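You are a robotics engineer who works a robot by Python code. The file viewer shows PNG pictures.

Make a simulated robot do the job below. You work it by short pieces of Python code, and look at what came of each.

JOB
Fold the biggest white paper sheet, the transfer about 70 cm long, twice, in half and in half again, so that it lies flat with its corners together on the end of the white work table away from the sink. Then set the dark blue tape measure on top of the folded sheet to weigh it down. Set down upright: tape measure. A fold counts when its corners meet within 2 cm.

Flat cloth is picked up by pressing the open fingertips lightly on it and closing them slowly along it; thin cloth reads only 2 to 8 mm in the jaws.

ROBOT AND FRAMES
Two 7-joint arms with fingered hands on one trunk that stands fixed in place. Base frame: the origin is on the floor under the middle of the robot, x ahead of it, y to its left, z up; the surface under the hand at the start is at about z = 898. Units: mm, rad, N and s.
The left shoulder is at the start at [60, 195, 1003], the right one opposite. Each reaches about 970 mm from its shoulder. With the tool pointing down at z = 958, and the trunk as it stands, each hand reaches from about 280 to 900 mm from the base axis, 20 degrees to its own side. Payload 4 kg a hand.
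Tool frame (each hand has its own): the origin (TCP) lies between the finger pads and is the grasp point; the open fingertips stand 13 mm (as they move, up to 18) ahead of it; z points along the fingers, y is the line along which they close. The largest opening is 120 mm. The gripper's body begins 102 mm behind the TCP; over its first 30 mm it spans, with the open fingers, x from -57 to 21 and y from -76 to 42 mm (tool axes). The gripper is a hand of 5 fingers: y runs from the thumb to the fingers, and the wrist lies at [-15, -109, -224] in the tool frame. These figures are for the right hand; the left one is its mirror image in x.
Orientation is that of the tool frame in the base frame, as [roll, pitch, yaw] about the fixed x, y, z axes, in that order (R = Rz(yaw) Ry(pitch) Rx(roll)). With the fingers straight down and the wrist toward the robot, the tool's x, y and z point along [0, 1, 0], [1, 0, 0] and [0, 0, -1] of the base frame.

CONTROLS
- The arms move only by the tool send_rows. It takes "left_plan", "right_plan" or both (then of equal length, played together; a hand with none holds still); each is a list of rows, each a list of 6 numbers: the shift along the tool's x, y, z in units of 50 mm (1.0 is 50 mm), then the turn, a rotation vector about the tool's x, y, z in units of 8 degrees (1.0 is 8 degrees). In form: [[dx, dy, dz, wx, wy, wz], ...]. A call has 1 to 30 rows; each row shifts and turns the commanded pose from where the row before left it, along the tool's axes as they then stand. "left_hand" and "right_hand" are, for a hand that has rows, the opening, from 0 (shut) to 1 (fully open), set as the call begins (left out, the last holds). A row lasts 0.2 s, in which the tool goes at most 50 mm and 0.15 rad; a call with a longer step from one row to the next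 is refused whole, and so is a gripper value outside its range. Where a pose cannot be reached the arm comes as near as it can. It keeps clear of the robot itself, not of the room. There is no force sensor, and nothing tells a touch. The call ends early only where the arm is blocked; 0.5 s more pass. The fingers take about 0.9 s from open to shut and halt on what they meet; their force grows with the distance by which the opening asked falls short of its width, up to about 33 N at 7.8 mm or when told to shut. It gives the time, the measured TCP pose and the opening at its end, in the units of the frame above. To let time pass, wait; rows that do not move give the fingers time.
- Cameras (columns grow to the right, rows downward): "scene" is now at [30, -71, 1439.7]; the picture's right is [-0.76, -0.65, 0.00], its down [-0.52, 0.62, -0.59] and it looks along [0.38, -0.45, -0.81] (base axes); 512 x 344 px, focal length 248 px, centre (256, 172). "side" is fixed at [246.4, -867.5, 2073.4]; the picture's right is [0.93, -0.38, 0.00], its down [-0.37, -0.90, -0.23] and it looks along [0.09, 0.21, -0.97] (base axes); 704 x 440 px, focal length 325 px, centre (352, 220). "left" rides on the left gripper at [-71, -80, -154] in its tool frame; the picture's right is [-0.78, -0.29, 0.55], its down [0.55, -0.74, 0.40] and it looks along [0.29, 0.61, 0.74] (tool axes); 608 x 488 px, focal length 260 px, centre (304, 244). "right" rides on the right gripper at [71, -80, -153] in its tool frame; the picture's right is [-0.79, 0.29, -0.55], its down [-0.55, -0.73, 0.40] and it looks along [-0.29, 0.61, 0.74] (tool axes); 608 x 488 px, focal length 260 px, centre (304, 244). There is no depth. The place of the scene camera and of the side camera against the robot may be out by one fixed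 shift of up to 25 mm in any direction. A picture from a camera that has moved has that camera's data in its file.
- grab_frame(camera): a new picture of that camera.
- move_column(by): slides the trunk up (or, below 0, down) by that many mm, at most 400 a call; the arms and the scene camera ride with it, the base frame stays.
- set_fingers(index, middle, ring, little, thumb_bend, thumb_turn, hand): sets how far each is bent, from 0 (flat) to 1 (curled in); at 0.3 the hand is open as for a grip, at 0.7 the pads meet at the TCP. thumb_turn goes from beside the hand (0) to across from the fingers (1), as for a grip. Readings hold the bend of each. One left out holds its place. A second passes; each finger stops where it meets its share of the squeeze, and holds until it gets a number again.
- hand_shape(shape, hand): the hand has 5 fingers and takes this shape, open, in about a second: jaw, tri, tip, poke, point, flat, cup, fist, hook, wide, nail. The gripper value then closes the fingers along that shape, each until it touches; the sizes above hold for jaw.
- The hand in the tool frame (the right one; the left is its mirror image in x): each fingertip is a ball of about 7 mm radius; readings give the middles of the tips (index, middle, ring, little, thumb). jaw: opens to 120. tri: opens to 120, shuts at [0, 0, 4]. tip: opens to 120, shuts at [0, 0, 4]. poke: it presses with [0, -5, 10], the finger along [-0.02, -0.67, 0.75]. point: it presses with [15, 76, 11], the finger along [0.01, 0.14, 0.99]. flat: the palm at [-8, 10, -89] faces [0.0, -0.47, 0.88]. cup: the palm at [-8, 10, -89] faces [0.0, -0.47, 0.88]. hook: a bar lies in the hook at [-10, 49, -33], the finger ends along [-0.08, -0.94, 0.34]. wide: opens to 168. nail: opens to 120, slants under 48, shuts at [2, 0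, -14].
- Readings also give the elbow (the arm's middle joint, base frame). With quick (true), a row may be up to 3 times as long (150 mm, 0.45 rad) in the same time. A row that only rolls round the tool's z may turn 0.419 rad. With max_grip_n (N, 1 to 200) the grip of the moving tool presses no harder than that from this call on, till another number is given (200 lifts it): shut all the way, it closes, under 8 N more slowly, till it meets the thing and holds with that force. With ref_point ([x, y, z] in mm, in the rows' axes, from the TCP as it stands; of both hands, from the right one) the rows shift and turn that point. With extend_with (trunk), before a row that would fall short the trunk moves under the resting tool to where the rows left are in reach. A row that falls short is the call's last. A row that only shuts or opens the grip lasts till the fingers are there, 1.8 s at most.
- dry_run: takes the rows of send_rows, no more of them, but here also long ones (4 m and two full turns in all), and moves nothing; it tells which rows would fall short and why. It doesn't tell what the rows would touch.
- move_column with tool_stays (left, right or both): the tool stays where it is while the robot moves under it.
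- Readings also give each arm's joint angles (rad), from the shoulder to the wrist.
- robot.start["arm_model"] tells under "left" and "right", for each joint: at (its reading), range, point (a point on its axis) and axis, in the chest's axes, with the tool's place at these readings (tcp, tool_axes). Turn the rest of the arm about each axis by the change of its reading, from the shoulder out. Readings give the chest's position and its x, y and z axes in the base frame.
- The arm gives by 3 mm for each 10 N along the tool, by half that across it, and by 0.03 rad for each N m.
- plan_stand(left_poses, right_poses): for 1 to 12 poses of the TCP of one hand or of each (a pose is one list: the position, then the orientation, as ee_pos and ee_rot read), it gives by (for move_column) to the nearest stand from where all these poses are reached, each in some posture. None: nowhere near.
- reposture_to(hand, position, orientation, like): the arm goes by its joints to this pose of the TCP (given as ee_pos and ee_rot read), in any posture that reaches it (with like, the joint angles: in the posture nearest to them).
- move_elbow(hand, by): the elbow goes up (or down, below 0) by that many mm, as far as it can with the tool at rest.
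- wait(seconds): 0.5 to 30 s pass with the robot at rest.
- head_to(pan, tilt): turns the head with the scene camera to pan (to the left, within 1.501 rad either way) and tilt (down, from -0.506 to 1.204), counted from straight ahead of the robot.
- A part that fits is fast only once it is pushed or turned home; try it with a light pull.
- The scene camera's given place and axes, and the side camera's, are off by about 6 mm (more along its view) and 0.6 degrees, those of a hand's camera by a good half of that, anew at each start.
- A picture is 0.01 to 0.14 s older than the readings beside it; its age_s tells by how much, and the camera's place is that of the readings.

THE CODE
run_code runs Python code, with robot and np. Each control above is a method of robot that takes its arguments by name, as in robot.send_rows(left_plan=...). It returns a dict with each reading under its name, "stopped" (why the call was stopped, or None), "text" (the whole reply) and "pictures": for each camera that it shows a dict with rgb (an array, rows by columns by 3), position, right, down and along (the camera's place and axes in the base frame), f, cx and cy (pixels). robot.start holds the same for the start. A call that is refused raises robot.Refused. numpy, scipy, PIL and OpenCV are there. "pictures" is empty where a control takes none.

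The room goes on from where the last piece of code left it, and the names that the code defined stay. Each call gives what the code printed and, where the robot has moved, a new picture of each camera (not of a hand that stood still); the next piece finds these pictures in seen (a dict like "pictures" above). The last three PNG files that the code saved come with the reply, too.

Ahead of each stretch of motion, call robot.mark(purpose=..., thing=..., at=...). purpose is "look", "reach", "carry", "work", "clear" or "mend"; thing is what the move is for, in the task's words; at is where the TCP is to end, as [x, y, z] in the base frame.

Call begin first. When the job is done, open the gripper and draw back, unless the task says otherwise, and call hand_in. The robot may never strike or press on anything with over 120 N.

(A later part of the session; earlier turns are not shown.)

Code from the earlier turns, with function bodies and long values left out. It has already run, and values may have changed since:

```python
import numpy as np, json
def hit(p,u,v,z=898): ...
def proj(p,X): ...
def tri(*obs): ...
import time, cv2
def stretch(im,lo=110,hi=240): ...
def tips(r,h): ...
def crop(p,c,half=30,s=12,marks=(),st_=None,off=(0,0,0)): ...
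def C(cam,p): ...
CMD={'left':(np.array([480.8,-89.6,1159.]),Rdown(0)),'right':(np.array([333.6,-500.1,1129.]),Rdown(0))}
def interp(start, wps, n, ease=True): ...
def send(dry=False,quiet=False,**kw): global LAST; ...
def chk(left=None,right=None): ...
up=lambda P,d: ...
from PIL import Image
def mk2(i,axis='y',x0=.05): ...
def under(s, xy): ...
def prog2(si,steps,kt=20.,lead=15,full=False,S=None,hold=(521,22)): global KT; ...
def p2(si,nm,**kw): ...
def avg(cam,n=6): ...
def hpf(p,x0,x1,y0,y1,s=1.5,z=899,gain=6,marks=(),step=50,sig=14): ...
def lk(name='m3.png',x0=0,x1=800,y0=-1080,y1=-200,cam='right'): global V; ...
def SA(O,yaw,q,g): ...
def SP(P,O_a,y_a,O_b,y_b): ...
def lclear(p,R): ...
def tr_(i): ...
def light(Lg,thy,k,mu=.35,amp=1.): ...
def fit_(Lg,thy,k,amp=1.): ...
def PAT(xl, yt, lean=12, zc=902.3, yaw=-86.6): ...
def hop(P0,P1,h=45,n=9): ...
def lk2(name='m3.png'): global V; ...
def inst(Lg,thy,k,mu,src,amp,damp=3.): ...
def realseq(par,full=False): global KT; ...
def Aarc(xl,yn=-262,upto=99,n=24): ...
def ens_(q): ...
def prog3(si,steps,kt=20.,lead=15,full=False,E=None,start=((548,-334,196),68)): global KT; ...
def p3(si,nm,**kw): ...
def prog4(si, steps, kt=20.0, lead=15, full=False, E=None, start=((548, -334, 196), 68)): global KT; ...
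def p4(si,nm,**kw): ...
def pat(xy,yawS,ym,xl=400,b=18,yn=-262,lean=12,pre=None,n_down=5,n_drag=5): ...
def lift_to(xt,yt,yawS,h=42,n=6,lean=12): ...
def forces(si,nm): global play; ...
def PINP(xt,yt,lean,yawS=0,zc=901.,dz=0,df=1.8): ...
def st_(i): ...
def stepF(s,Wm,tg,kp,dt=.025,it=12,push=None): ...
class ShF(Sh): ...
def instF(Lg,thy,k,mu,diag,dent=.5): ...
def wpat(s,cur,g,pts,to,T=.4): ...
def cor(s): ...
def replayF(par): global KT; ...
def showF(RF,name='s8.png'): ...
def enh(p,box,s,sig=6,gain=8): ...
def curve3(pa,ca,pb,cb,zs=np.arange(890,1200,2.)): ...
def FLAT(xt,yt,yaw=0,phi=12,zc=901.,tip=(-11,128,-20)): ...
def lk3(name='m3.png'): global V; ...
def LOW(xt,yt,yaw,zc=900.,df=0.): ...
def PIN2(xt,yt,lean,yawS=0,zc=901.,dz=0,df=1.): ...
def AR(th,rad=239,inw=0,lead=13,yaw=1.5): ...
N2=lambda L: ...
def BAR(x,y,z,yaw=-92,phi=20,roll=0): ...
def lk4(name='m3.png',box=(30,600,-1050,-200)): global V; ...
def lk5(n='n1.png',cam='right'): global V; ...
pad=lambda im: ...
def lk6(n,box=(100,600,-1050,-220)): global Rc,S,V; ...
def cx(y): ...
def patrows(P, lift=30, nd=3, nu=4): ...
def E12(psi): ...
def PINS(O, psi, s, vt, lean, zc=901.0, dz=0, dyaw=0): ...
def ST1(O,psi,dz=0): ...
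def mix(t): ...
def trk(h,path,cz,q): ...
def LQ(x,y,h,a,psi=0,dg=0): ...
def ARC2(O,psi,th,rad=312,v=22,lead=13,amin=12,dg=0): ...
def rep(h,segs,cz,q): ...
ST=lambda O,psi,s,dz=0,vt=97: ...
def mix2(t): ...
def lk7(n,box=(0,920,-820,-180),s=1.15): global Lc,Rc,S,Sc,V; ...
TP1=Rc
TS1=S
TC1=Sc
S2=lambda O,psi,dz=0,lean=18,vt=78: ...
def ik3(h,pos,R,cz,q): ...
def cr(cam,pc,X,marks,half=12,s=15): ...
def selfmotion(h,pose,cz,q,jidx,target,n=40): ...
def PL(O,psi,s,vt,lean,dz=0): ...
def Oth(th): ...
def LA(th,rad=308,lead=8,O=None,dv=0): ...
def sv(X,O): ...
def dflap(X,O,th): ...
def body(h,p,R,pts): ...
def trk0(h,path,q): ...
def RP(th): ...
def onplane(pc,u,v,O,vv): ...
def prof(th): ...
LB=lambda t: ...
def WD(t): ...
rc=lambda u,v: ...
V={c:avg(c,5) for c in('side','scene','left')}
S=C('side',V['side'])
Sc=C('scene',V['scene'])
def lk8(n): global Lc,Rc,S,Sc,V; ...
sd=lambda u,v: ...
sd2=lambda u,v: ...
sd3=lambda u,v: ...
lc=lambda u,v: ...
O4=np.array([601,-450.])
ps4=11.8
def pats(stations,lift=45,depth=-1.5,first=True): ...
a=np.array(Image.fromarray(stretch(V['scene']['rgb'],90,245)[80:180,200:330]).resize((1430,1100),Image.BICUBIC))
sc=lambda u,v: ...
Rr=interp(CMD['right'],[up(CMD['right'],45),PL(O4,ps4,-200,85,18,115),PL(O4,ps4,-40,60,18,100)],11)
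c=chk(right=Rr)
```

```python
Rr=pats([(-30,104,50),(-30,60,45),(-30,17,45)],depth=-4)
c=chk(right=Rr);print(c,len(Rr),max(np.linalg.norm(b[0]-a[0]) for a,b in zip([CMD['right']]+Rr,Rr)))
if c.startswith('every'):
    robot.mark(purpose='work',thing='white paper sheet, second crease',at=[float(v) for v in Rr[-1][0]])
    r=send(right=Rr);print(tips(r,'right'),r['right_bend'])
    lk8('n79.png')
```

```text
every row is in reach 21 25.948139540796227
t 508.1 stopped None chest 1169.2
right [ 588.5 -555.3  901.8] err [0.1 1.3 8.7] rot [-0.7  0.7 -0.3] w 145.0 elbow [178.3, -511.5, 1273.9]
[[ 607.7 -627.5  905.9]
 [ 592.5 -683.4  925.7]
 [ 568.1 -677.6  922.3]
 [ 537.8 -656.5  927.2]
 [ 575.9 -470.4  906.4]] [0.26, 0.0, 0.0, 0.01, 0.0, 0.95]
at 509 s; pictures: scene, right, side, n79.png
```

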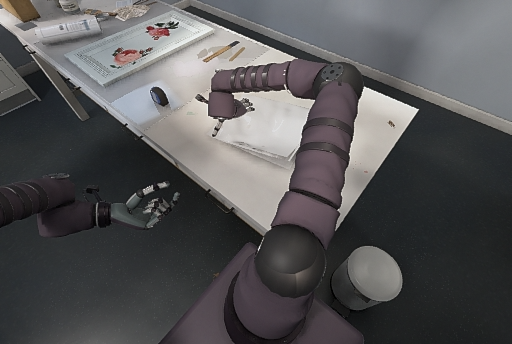

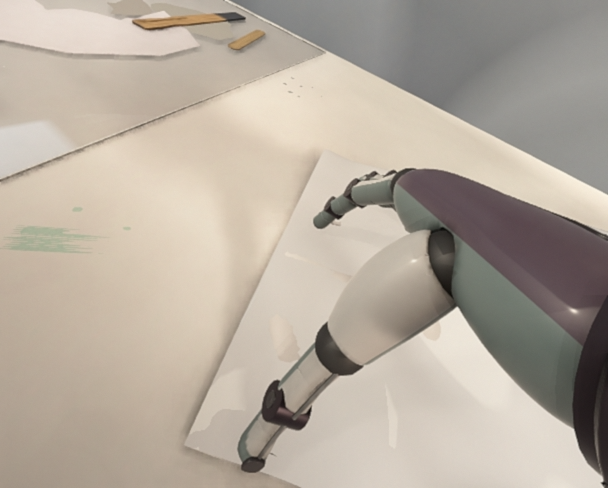

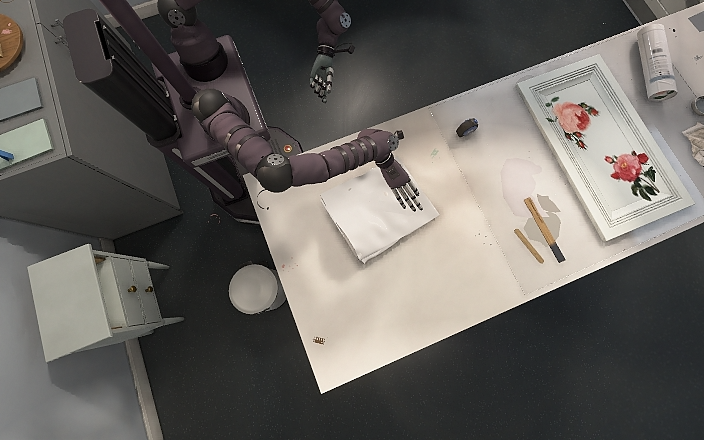

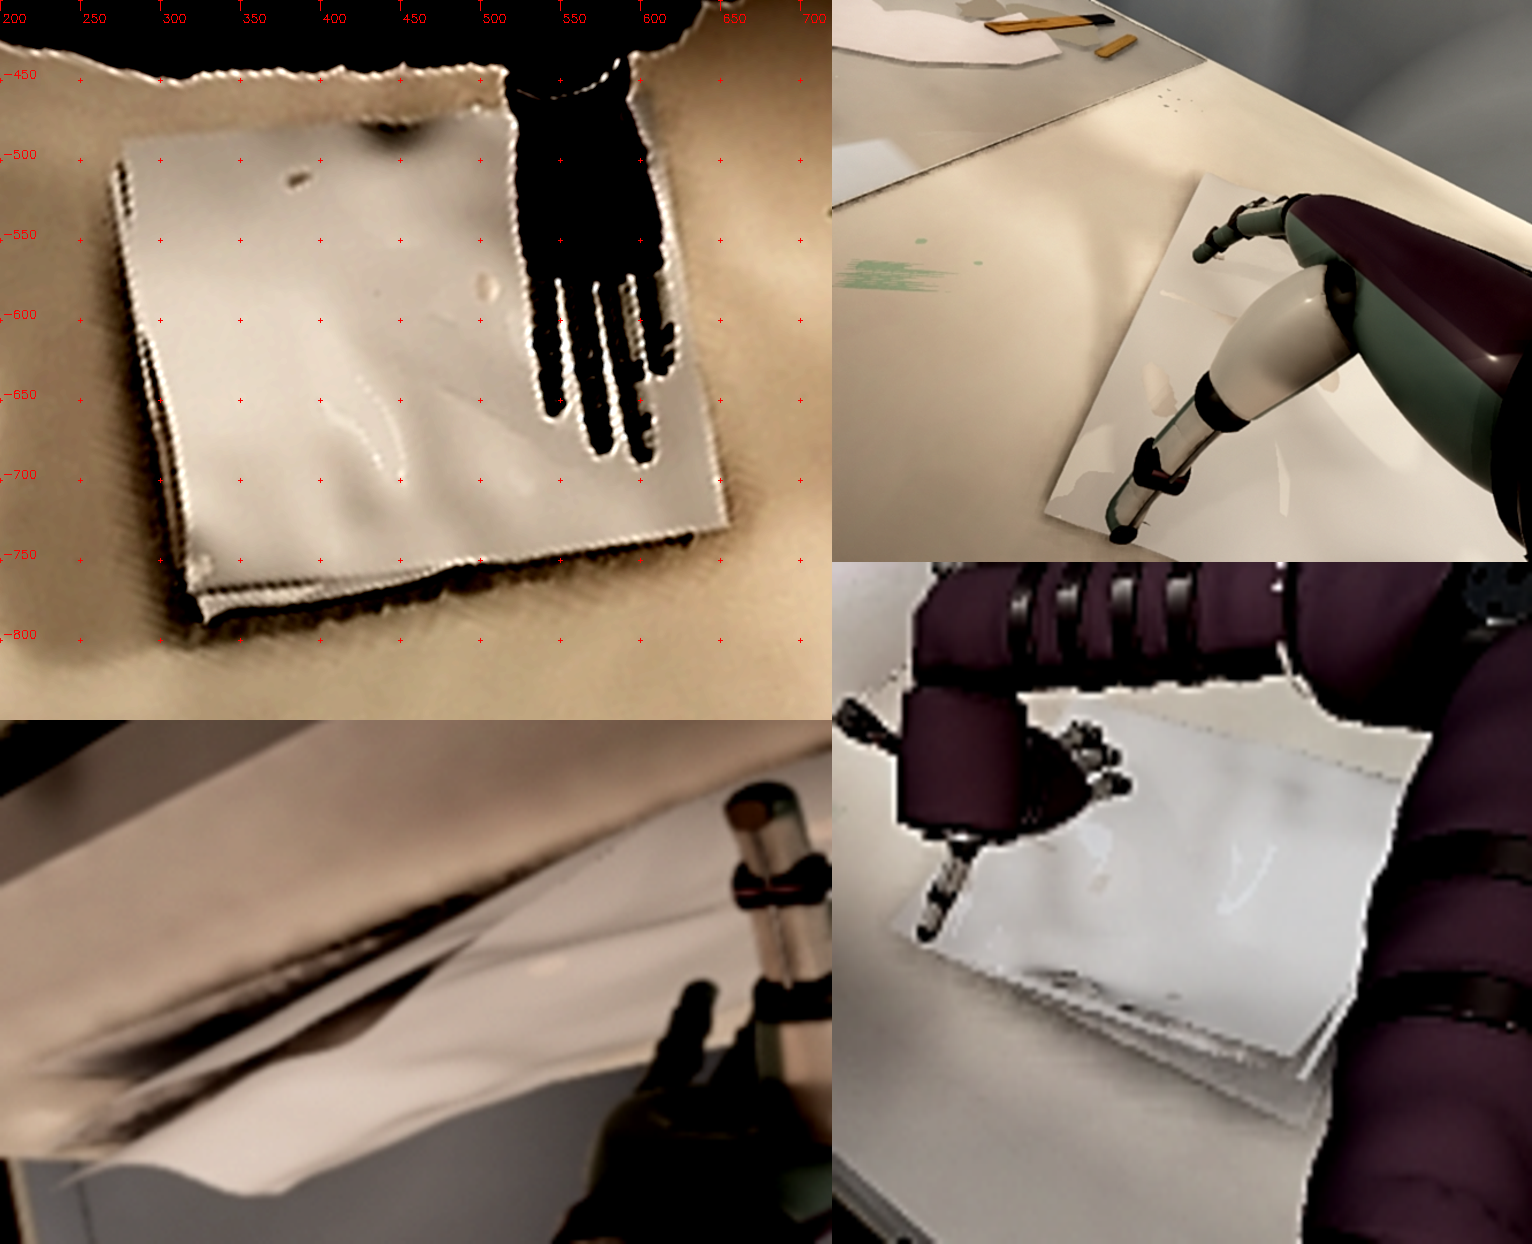

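```python
Rr=interp(CMD['right'],[up(CMD['right'],40),PL(O4,ps4,10,25,18,115)],7)
c=chk(right=Rr);print(c)
if c.startswith('every'):
    robot.mark(purpose='clear',thing='white paper sheet',at=[float(v) for v in Rr[-1][0]])
    r=send(right=Rr)
    lk8('n80.png')
```

```text
every row is in reach
t 510.8 stopped None chest 1167.0
right [ 629.3 -557.4 1013.7] err [ 0.1 -1.1  1.6] rot [0.1 0.1 0.1] w 143.8 elbow [185.2, -492.1, 1312.6]
at 511 s; pictures: scene, right, side, n80.png
```

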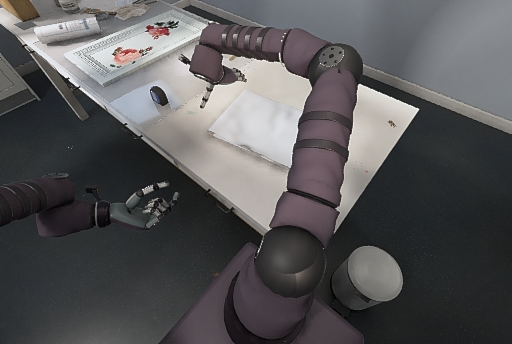

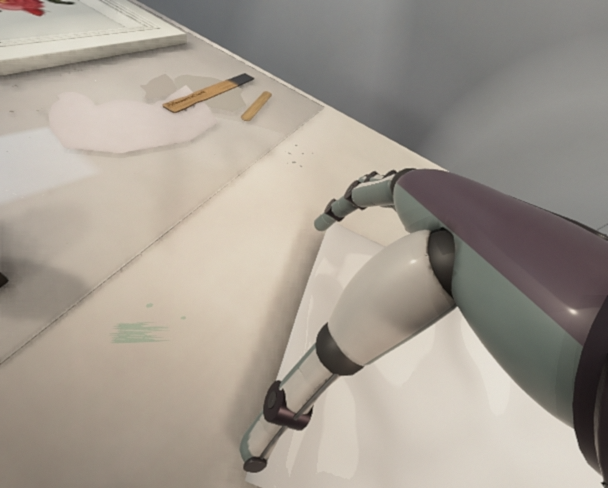

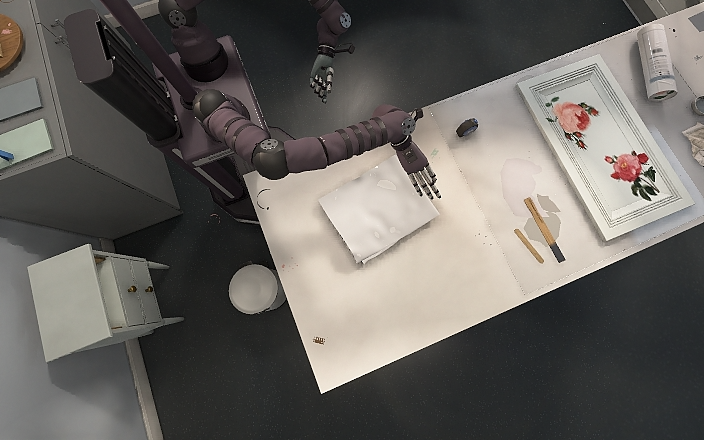

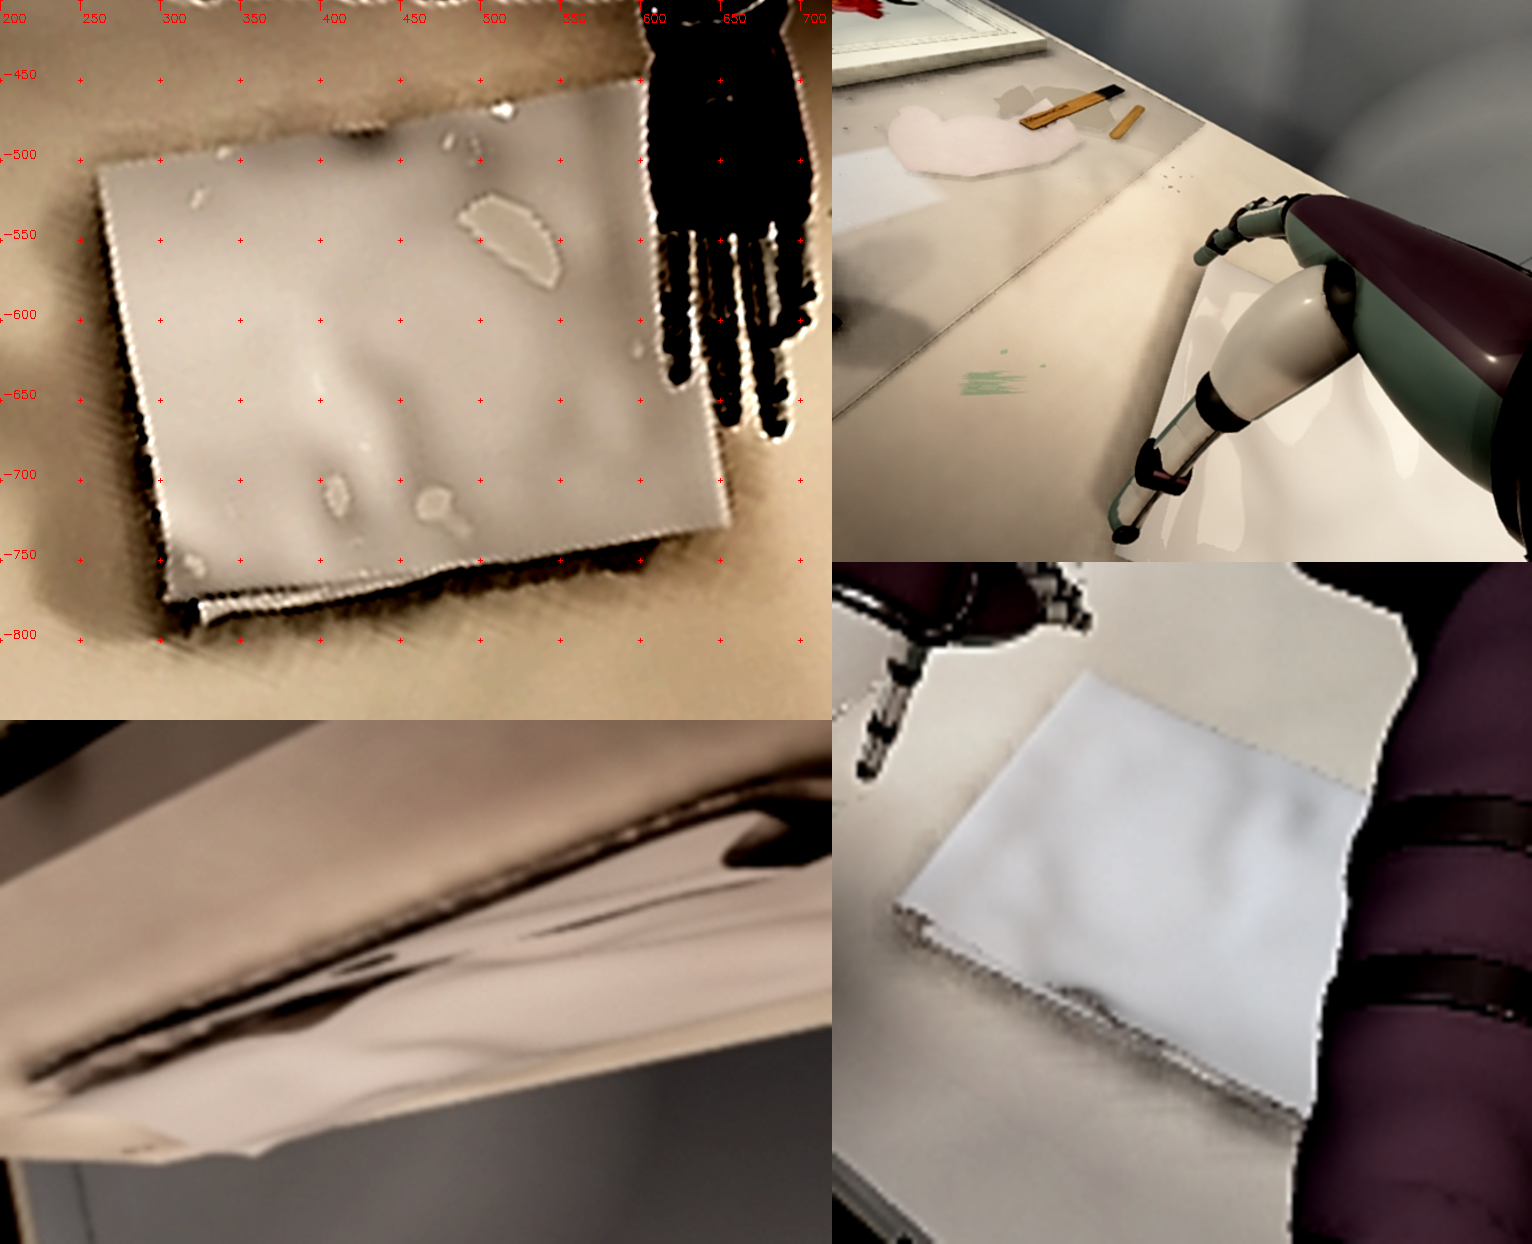

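```python
lk8('n81.png')
rs=lambda im,ww,hh:np.array(Image.fromarray(im).resize((ww,hh),Image.BICUBIC))
a=crop(TP1,(150,95),80,5,st_='auto');b=crop(TS1,(467,127),25,16,st_='auto');c=crop(S,(467,127),25,16,st_='auto');d=crop(Sc,(159,96),25,16,st_='auto')
Image.fromarray(np.vstack([np.hstack([a,b]),np.hstack([c,d])])).save('n82.png')
Image.fromarray(np.vstack([rs(S['rgb'],1408,880),rs(Sc['rgb'],1408,946)])).save('n83.png')
for n,p in (('TP1',TP1),('TS1',TS1),('TC1',TC1),('S',S),('Sc',Sc)): print(n,np.round(p['position'],1),np.round(p['along'],3))
```

```text
TP1 [ 667.  -337.2 1062.4] [ 0.2 -0.6 -0.8]
TS1 [ 240.8 -867.5 2062.5] [ 0.1  0.2 -1. ]
TC1 [  23.1  -65.3 1588.4] [ 0.4 -0.4 -0.8]
S [ 240.8 -867.5 2062.5] [ 0.1  0.2 -1. ]
Sc [  23.8  -67.5 1587.6] [ 0.4 -0.4 -0.8]
at 511 s; pictures: n81.png, n82.png, n83.png
```

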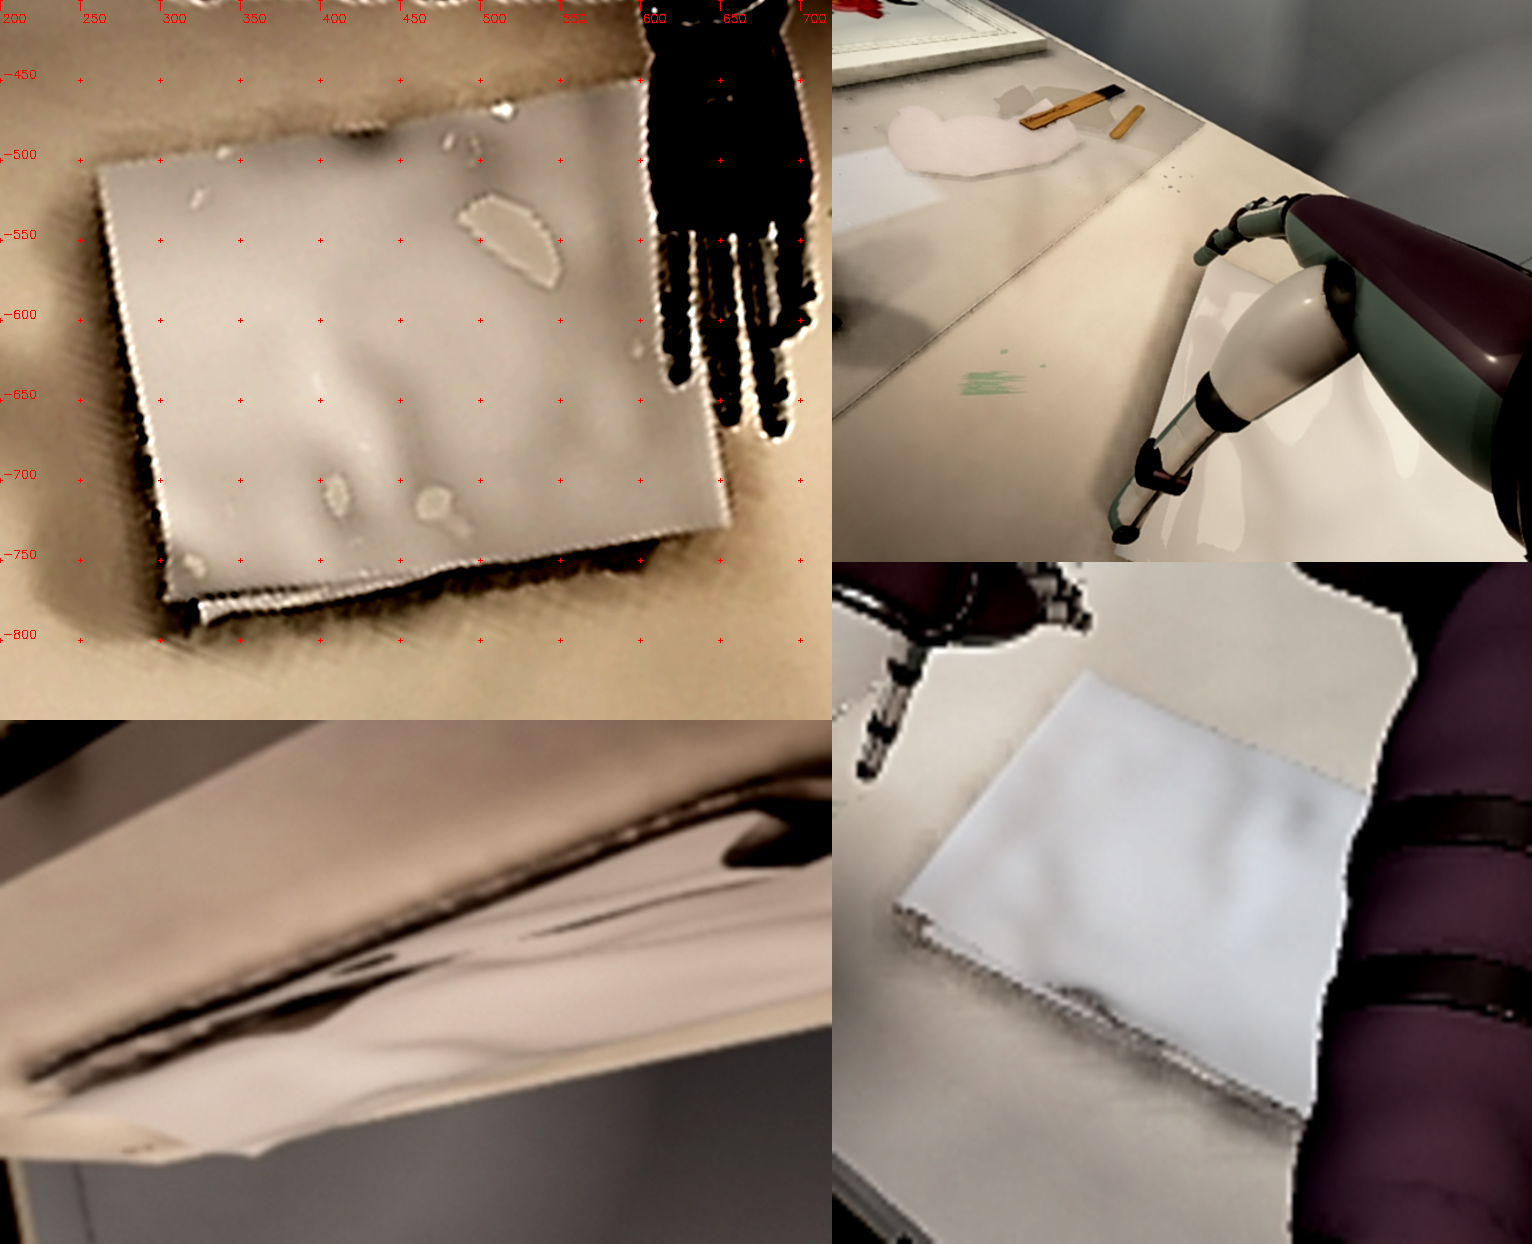

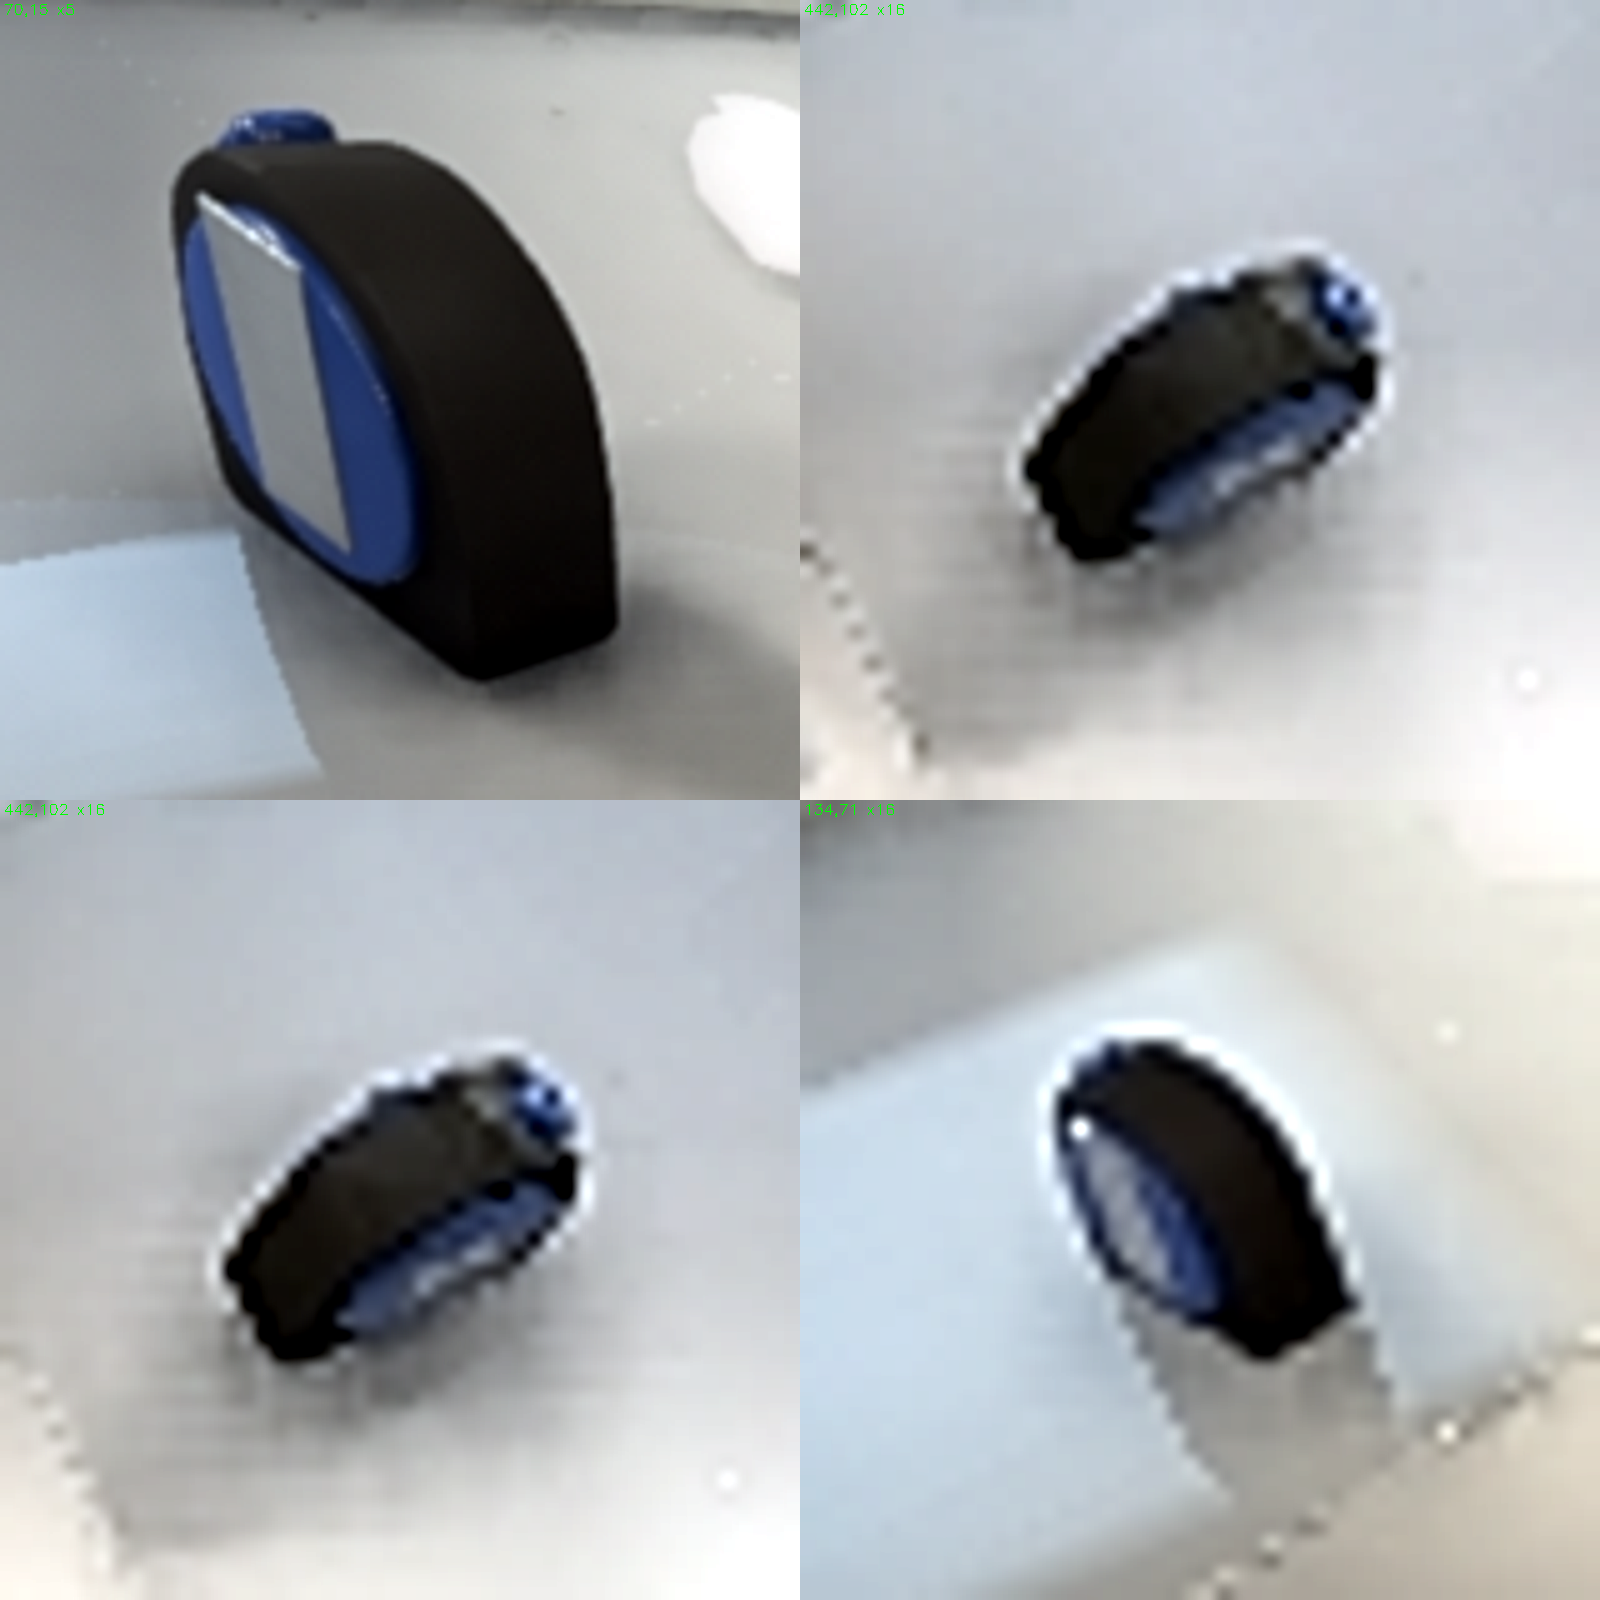

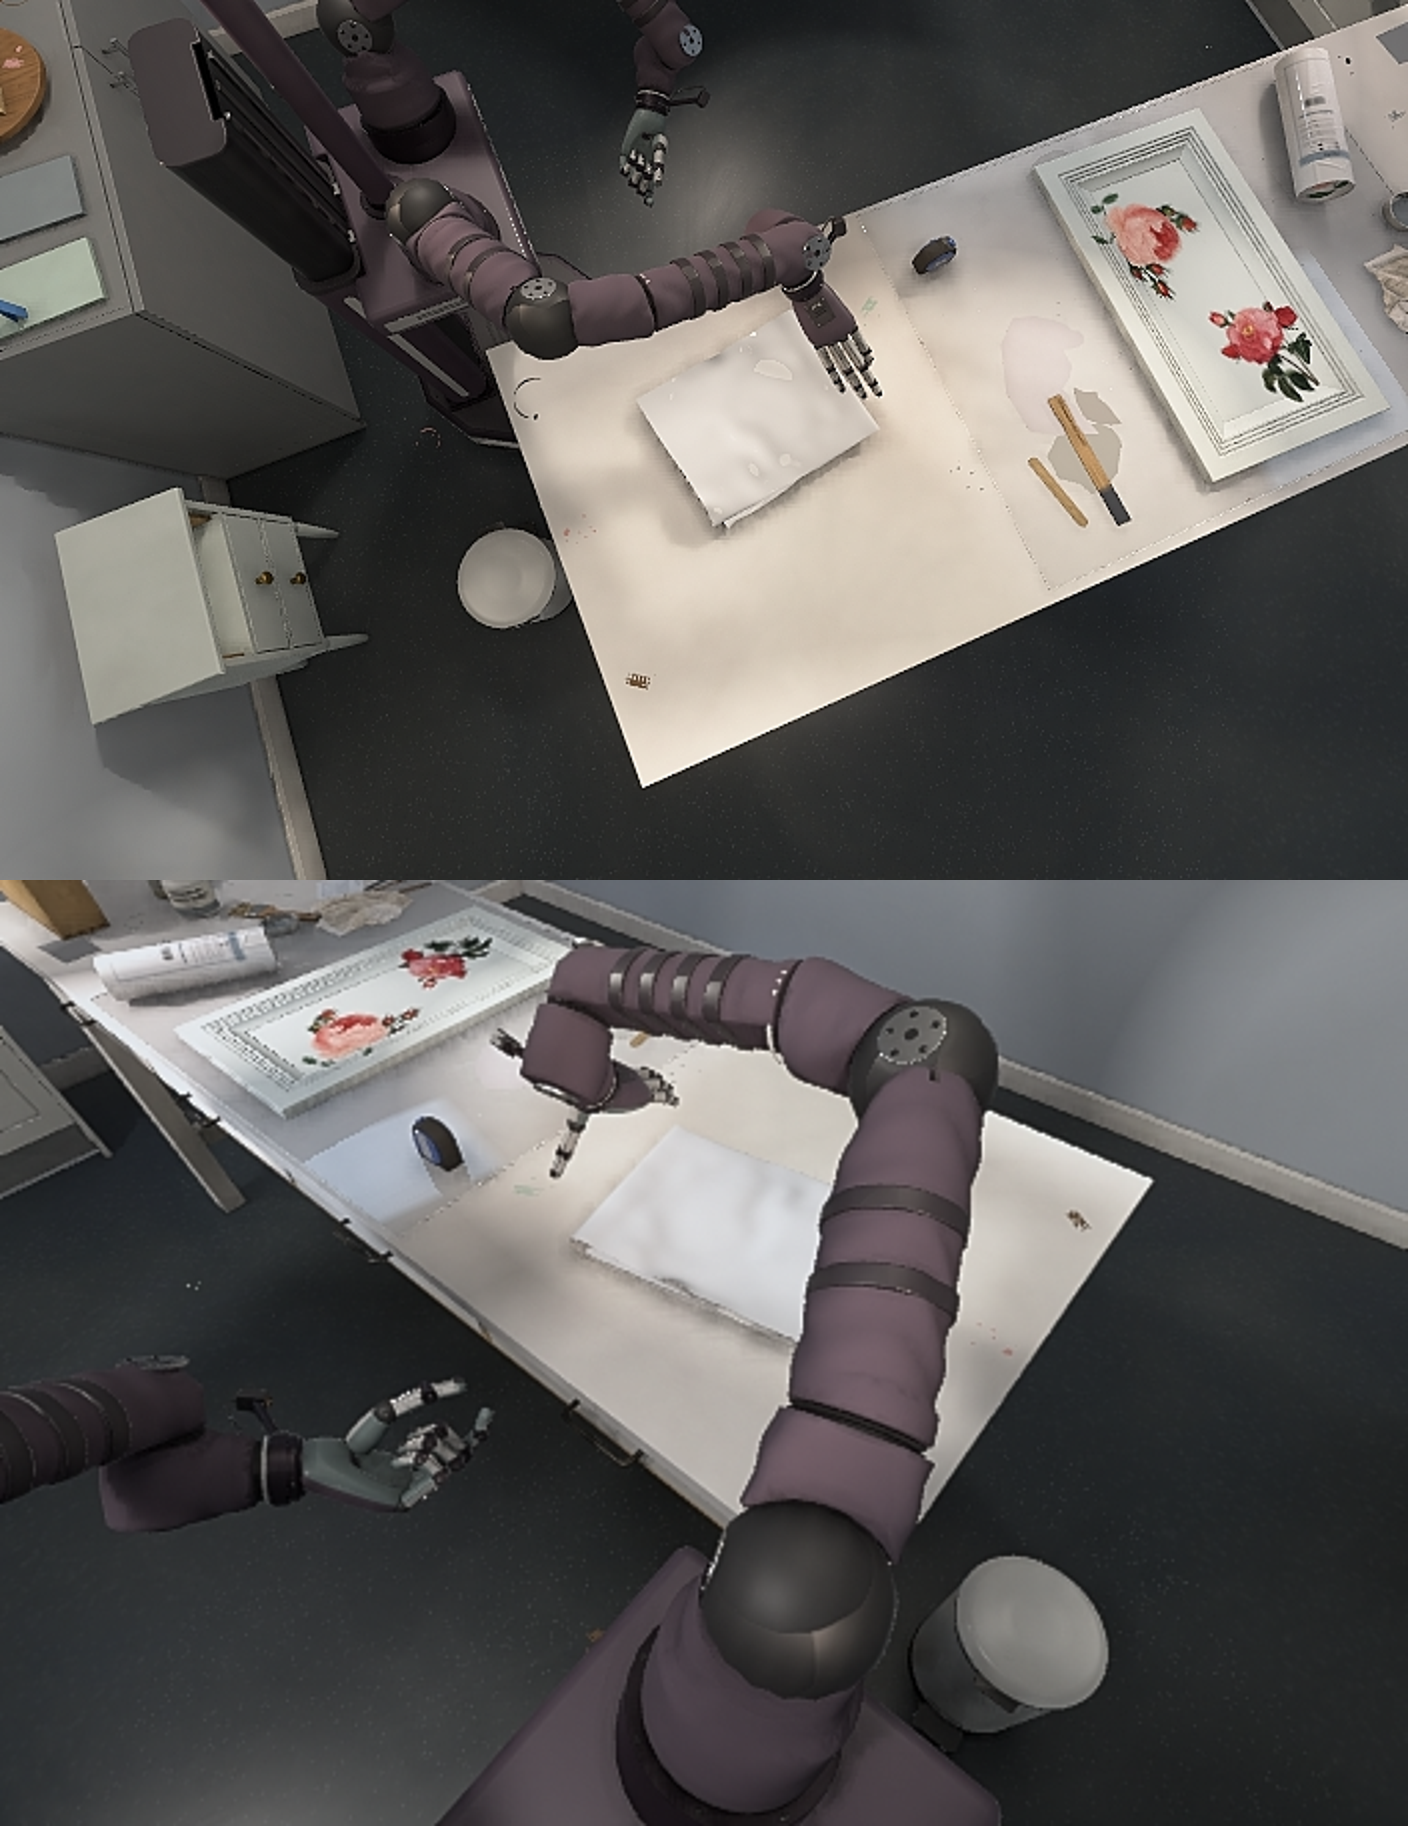

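```python
for n,(u,v) in dict(nl=(166,151),nr=(193.4,141),fl=(116.4,114.4)).items(): print(n,hit(TP1,u,v,899.5))
print('button',tri((TP1,70+280/5,15+122/5),(S,442+540/16,102+300/16),(Sc,134+300/16,71+255/16)))
print('clip top',tri((TP1,70+202/5,15+198/5),(Sc,134+280/16,71+328/16)))
from scipy.optimize import least_squares
from scipy.spatial import ConvexHull
def sil(p,c,half,thr):
    u0,v0=int(c[0]-half),int(c[1]-half);s=8
    a=cv2.resize(p['rgb'][v0:v0+2*half,u0:u0+2*half],None,fx=s,fy=s,interpolation=cv2.INTER_CUBIC).astype(float)
    m=(a[...,0]<thr).astype(np.uint8);n,lab,stt,cen=cv2.connectedComponentsWithStats(m);k=1+stt[1:,4].argmax()
    ys,xs=np.nonzero(lab==k);P=np.c_[xs+.5,ys+.5]/s+[u0,v0];return P[ConvexHull(P).vertices]
views=[(TP1,sil(TP1,(150,95),65,50)),(S,sil(S,(467,127),20,100)),(Sc,sil(Sc,(159,96),20,100))]
def model(x):
    cx,cy,yaw,L,T,H,r1,r2=x;a=np.radians(yaw);ex=np.array([np.cos(a),np.sin(a),0]);ey=np.array([-np.sin(a),np.cos(a),0])
    pr=[(-L/2,0),(L/2,0)]+[(-L/2+r1-r1*np.cos(t),H-r1+r1*np.sin(t)) for t in np.linspace(0,np.pi/2,9)]+[(L/2-r2+r2*np.cos(t),H-r2+r2*np.sin(t)) for t in np.linspace(0,np.pi/2,9)]
    return np.array([[cx,cy,899.5+h]+ex*l+ey*t for l,h in pr for t in(-T/2,T/2)])
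ang=np.linspace(0,2*np.pi,36,endpoint=False);D=np.c_[np.cos(ang),np.sin(ang)]
def res(x):
    M=model(x);o=[]
    for p,P in views:
        Q=np.array([proj(p,X) for X in M]);sc=np.linalg.norm(np.array(p['position'])-M.mean(0))/p['f']
        o+=list(((Q@D.T).max(0)-(P@D.T).max(0))*min(sc,1.5))
    return o
f=least_squares(res,[895,-460,15,75,32,70,33,25],loss='soft_l1');print(f.x.round(1),np.std(f.fun));TM=f.x
M=model(TM)
a=crop(TP1,(150,95),80,5,marks=M,st_='auto');c=crop(S,(467,127),25,16,marks=M,st_='auto');d=crop(Sc,(159,96),25,16,marks=M,st_='auto')
Image.fromarray(np.hstack([a,c,d])).resize((1800,600)).save('n84.png')
```

```text
nl [ 865.5 -455.5  899.5]
nr [ 867.6 -486.4  899.5]
fl [ 932.6 -450.9  899.5]
button (array([ 913.8, -463. ,  967. ]), [array([-1.3,  0. ]), array([ 0.1, -0.2]), array([ 0.4, -0. ])])
clip top (array([ 897.6, -442.2,  964.2]), [array([-0.4, -0.1]), array([ 0.1, -0. ])])
[ 896.1 -466.2    2.7   63.3   28.9   63.1   22.5   26. ] 1.201491915123556
at 511 s; pictures: n84.png
```

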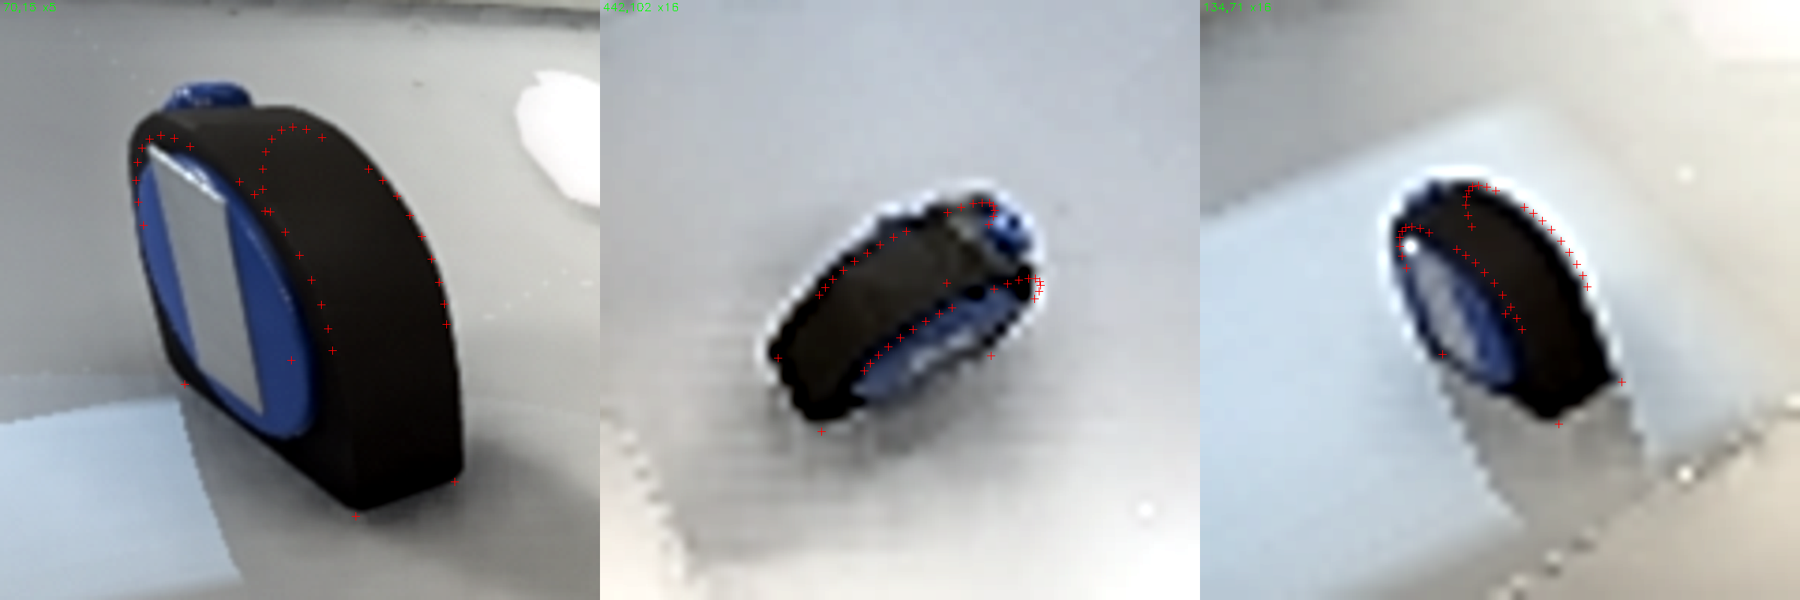

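```python
S8=C('side',avg('side',12))
ims=[crop(S8,proj(S8,X).round(),16,25,st_=(130,250)) for X in([312,-782,920],[262,-510,915])]
L8=avg('left',10)
l=rs(stretch(L8['rgb'],90,250)[150:300,370:608],1600,1008)
Image.fromarray(np.vstack([np.hstack(ims),l])).save('n85.png')
Lc=C('left',L8)
for X in ([303,-776,940],[325,-790,915],[261,-510,920],[600,-453,915],[650,-728,915]): print(X,proj(Lc,X),proj(S8,X))
```

```text
[303, -776, 940] [450.3 270. ] [356.9 262.1]
[325, -790, 915] [458.9 258.6] [364.1 264.1]
[261, -510, 920] [372.1 260.9] [318.1 199.6]
[600, -453, 915] [625.1 167.6] [396.  153.9]
[650, -728, 915] [674.3 202.2] [439.6 214. ]
at 511 s; pictures: n85.png
```

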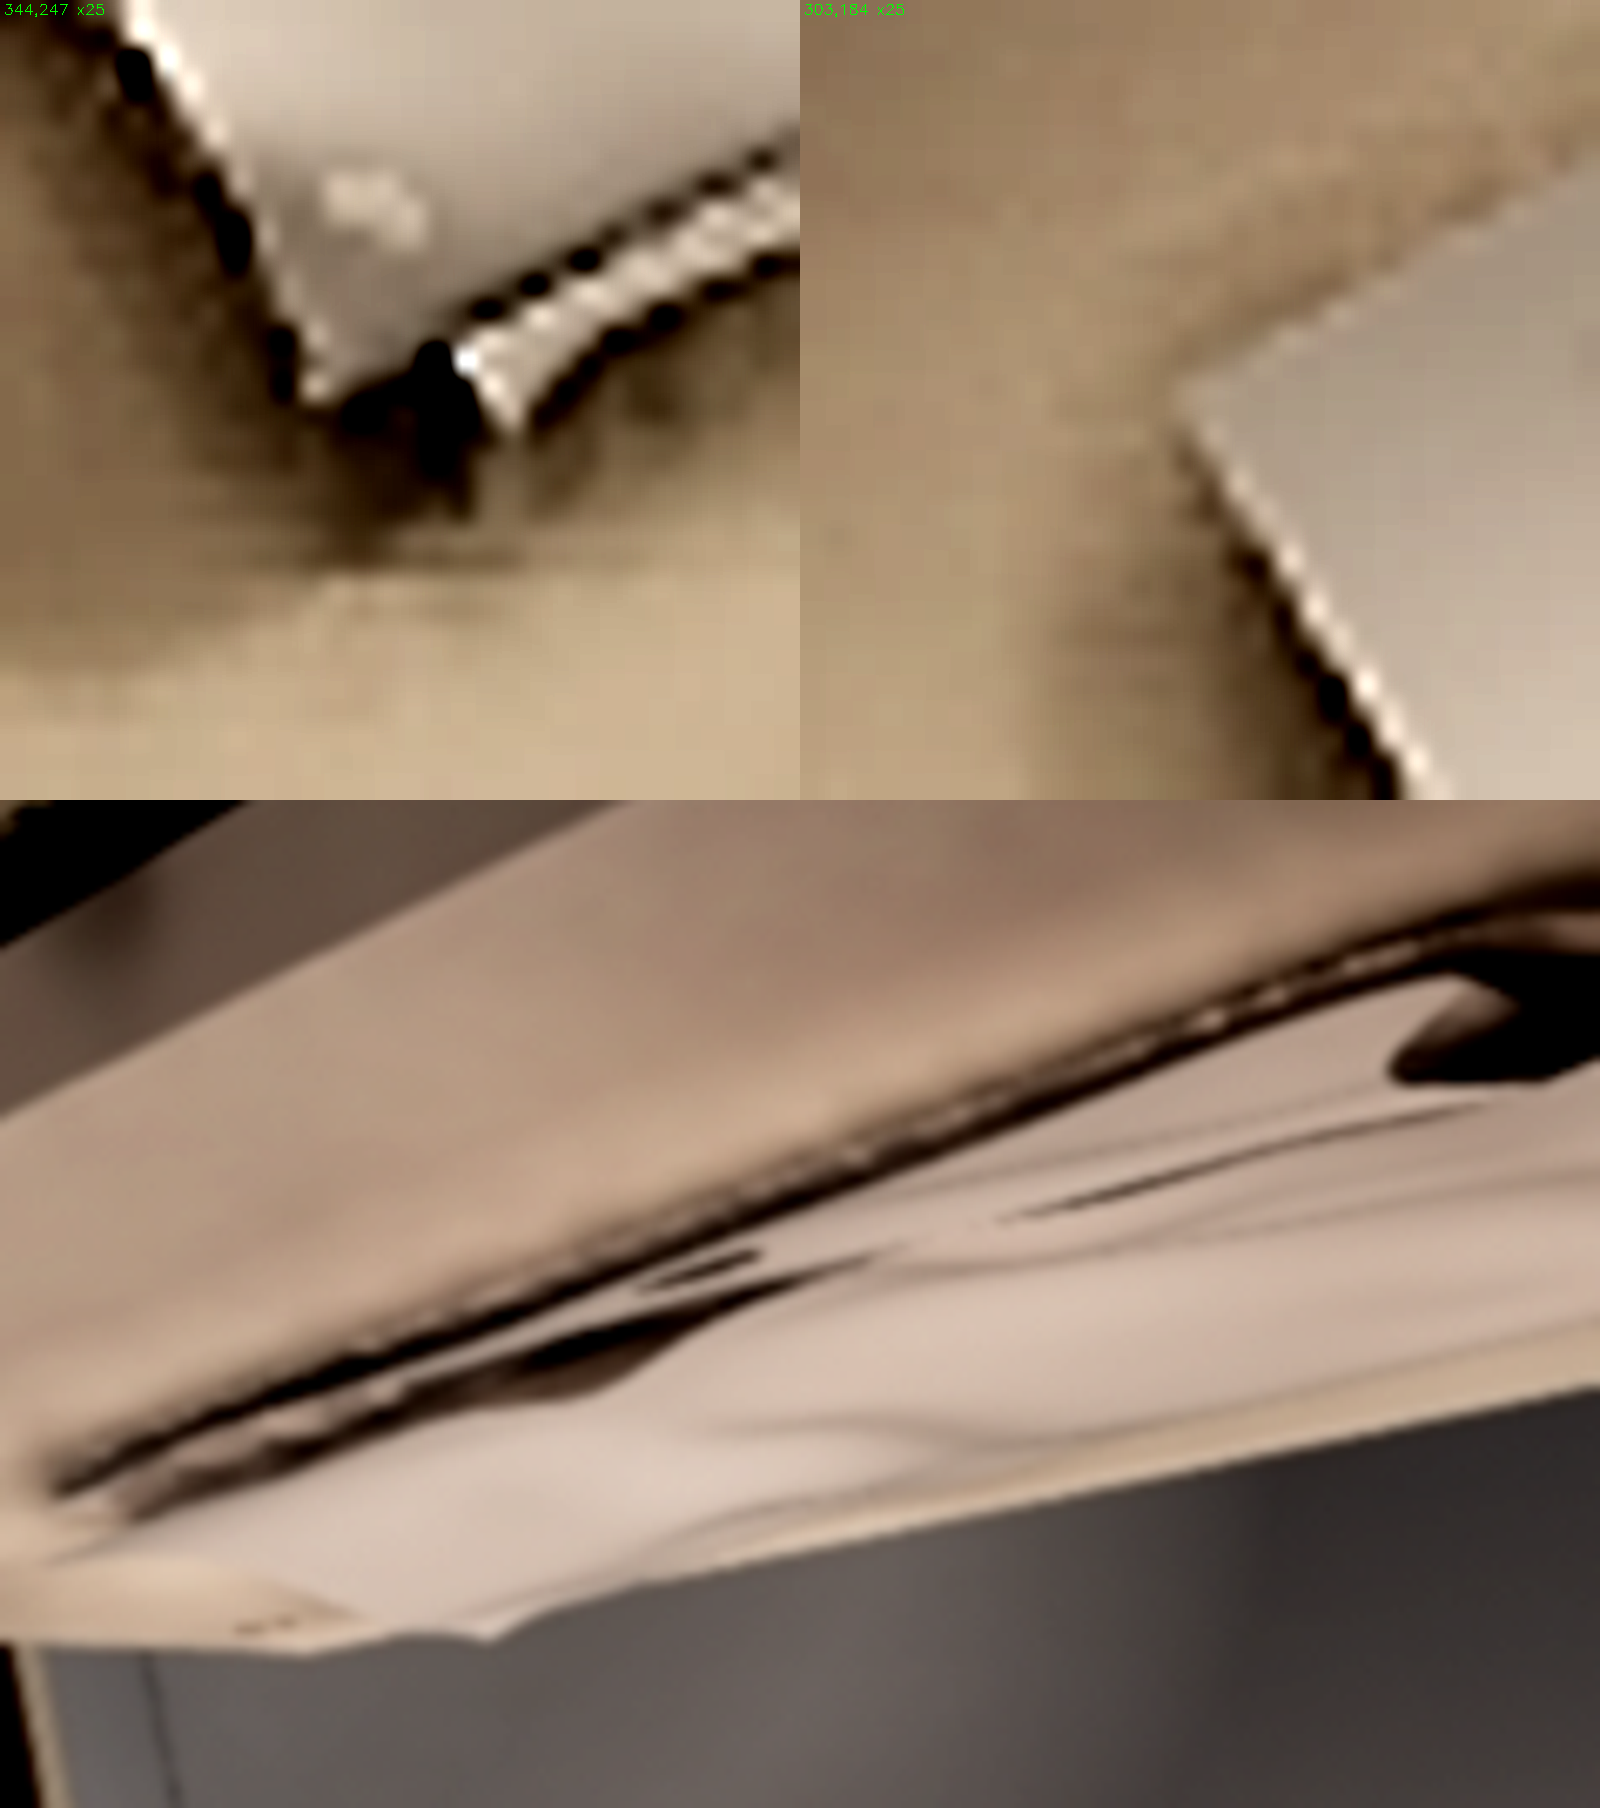

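```python
import os,glob
print(os.getcwd(),sorted(glob.glob('n*.png'),key=os.path.getmtime)[-22:])
X,e=tri((S8,356.2,263.2),(Lc,442.9,275));print('N',X,e,sv(X,O4))
X,e=tri((S8,303+380/25,184+395/25),(Lc,376.7,263.1));print('top',X,e,sv(X,O4))
for z in (905,915,925): X=hit(S8,364.5,264.2,z);print('F',X,sv(X,O4))
X=hit(Lc,377.4,252.7,900);print('bottom',X,sv(X,O4))
for z in (905,910,915): X=hit(Lc,380,255,z);print('2nd',X,sv(X,O4));X=hit(Lc,389.3,257.9,z);print('3rd',X,sv(X,O4))
Image.fromarray(crop(L8,(400,255),35,20,st_=(110,240))).save('n86.png')
```

```text
/workdir/runs/start0 ['n64.png', 'n65.png', 'n66.png', 'n67.png', 'n68.png', 'n69.png', 'n70.png', 'n71.png', 'n72.png', 'n73.png', 'n74.png', 'n75.png', 'n76.png', 'n77.png', 'n78.png', 'n79.png', 'n80.png', 'n81.png', 'n82.png', 'n83.png', 'n84.png', 'n85.png']
N [ 291.1 -776.   949.1] [array([-2.4,  0. ]), array([ 3.6, -0.6])] [-370.1  255.8   50.1]
top [ 263.7 -514.5  926. ] [array([0.9, 0.2]), array([-1.6,  0.5])] [-343.4   -5.9   27. ]
F [ 326.9 -790.1  905. ] [-337.9  276.9    6. ]
F [ 326.1 -790.8  915. ] [-338.8  277.4   16. ]
F [ 325.4 -791.5  925. ] [-339.6  277.9   26. ]
bottom [ 259.2 -537.4  900. ] [-352.5   15.6    1. ]
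2nd [ 260.4 -543.3  905. ] [-352.5   21.7    6. ]
3rd [ 248.2 -597.3  905. ] [-375.4   72.1    6. ]
2nd [ 273.9 -522.3  910. ] [-335.     3.9   11. ]
3rd [ 262.2 -574.   910. ] [-357.    52.1   11. ]
2nd [ 287.3 -501.4  915. ] [-317.6  -13.9   16. ]
3rd [ 276.2 -550.6  915. ] [-338.5   32.1   16. ]
at 511 s; pictures: n86.png
```

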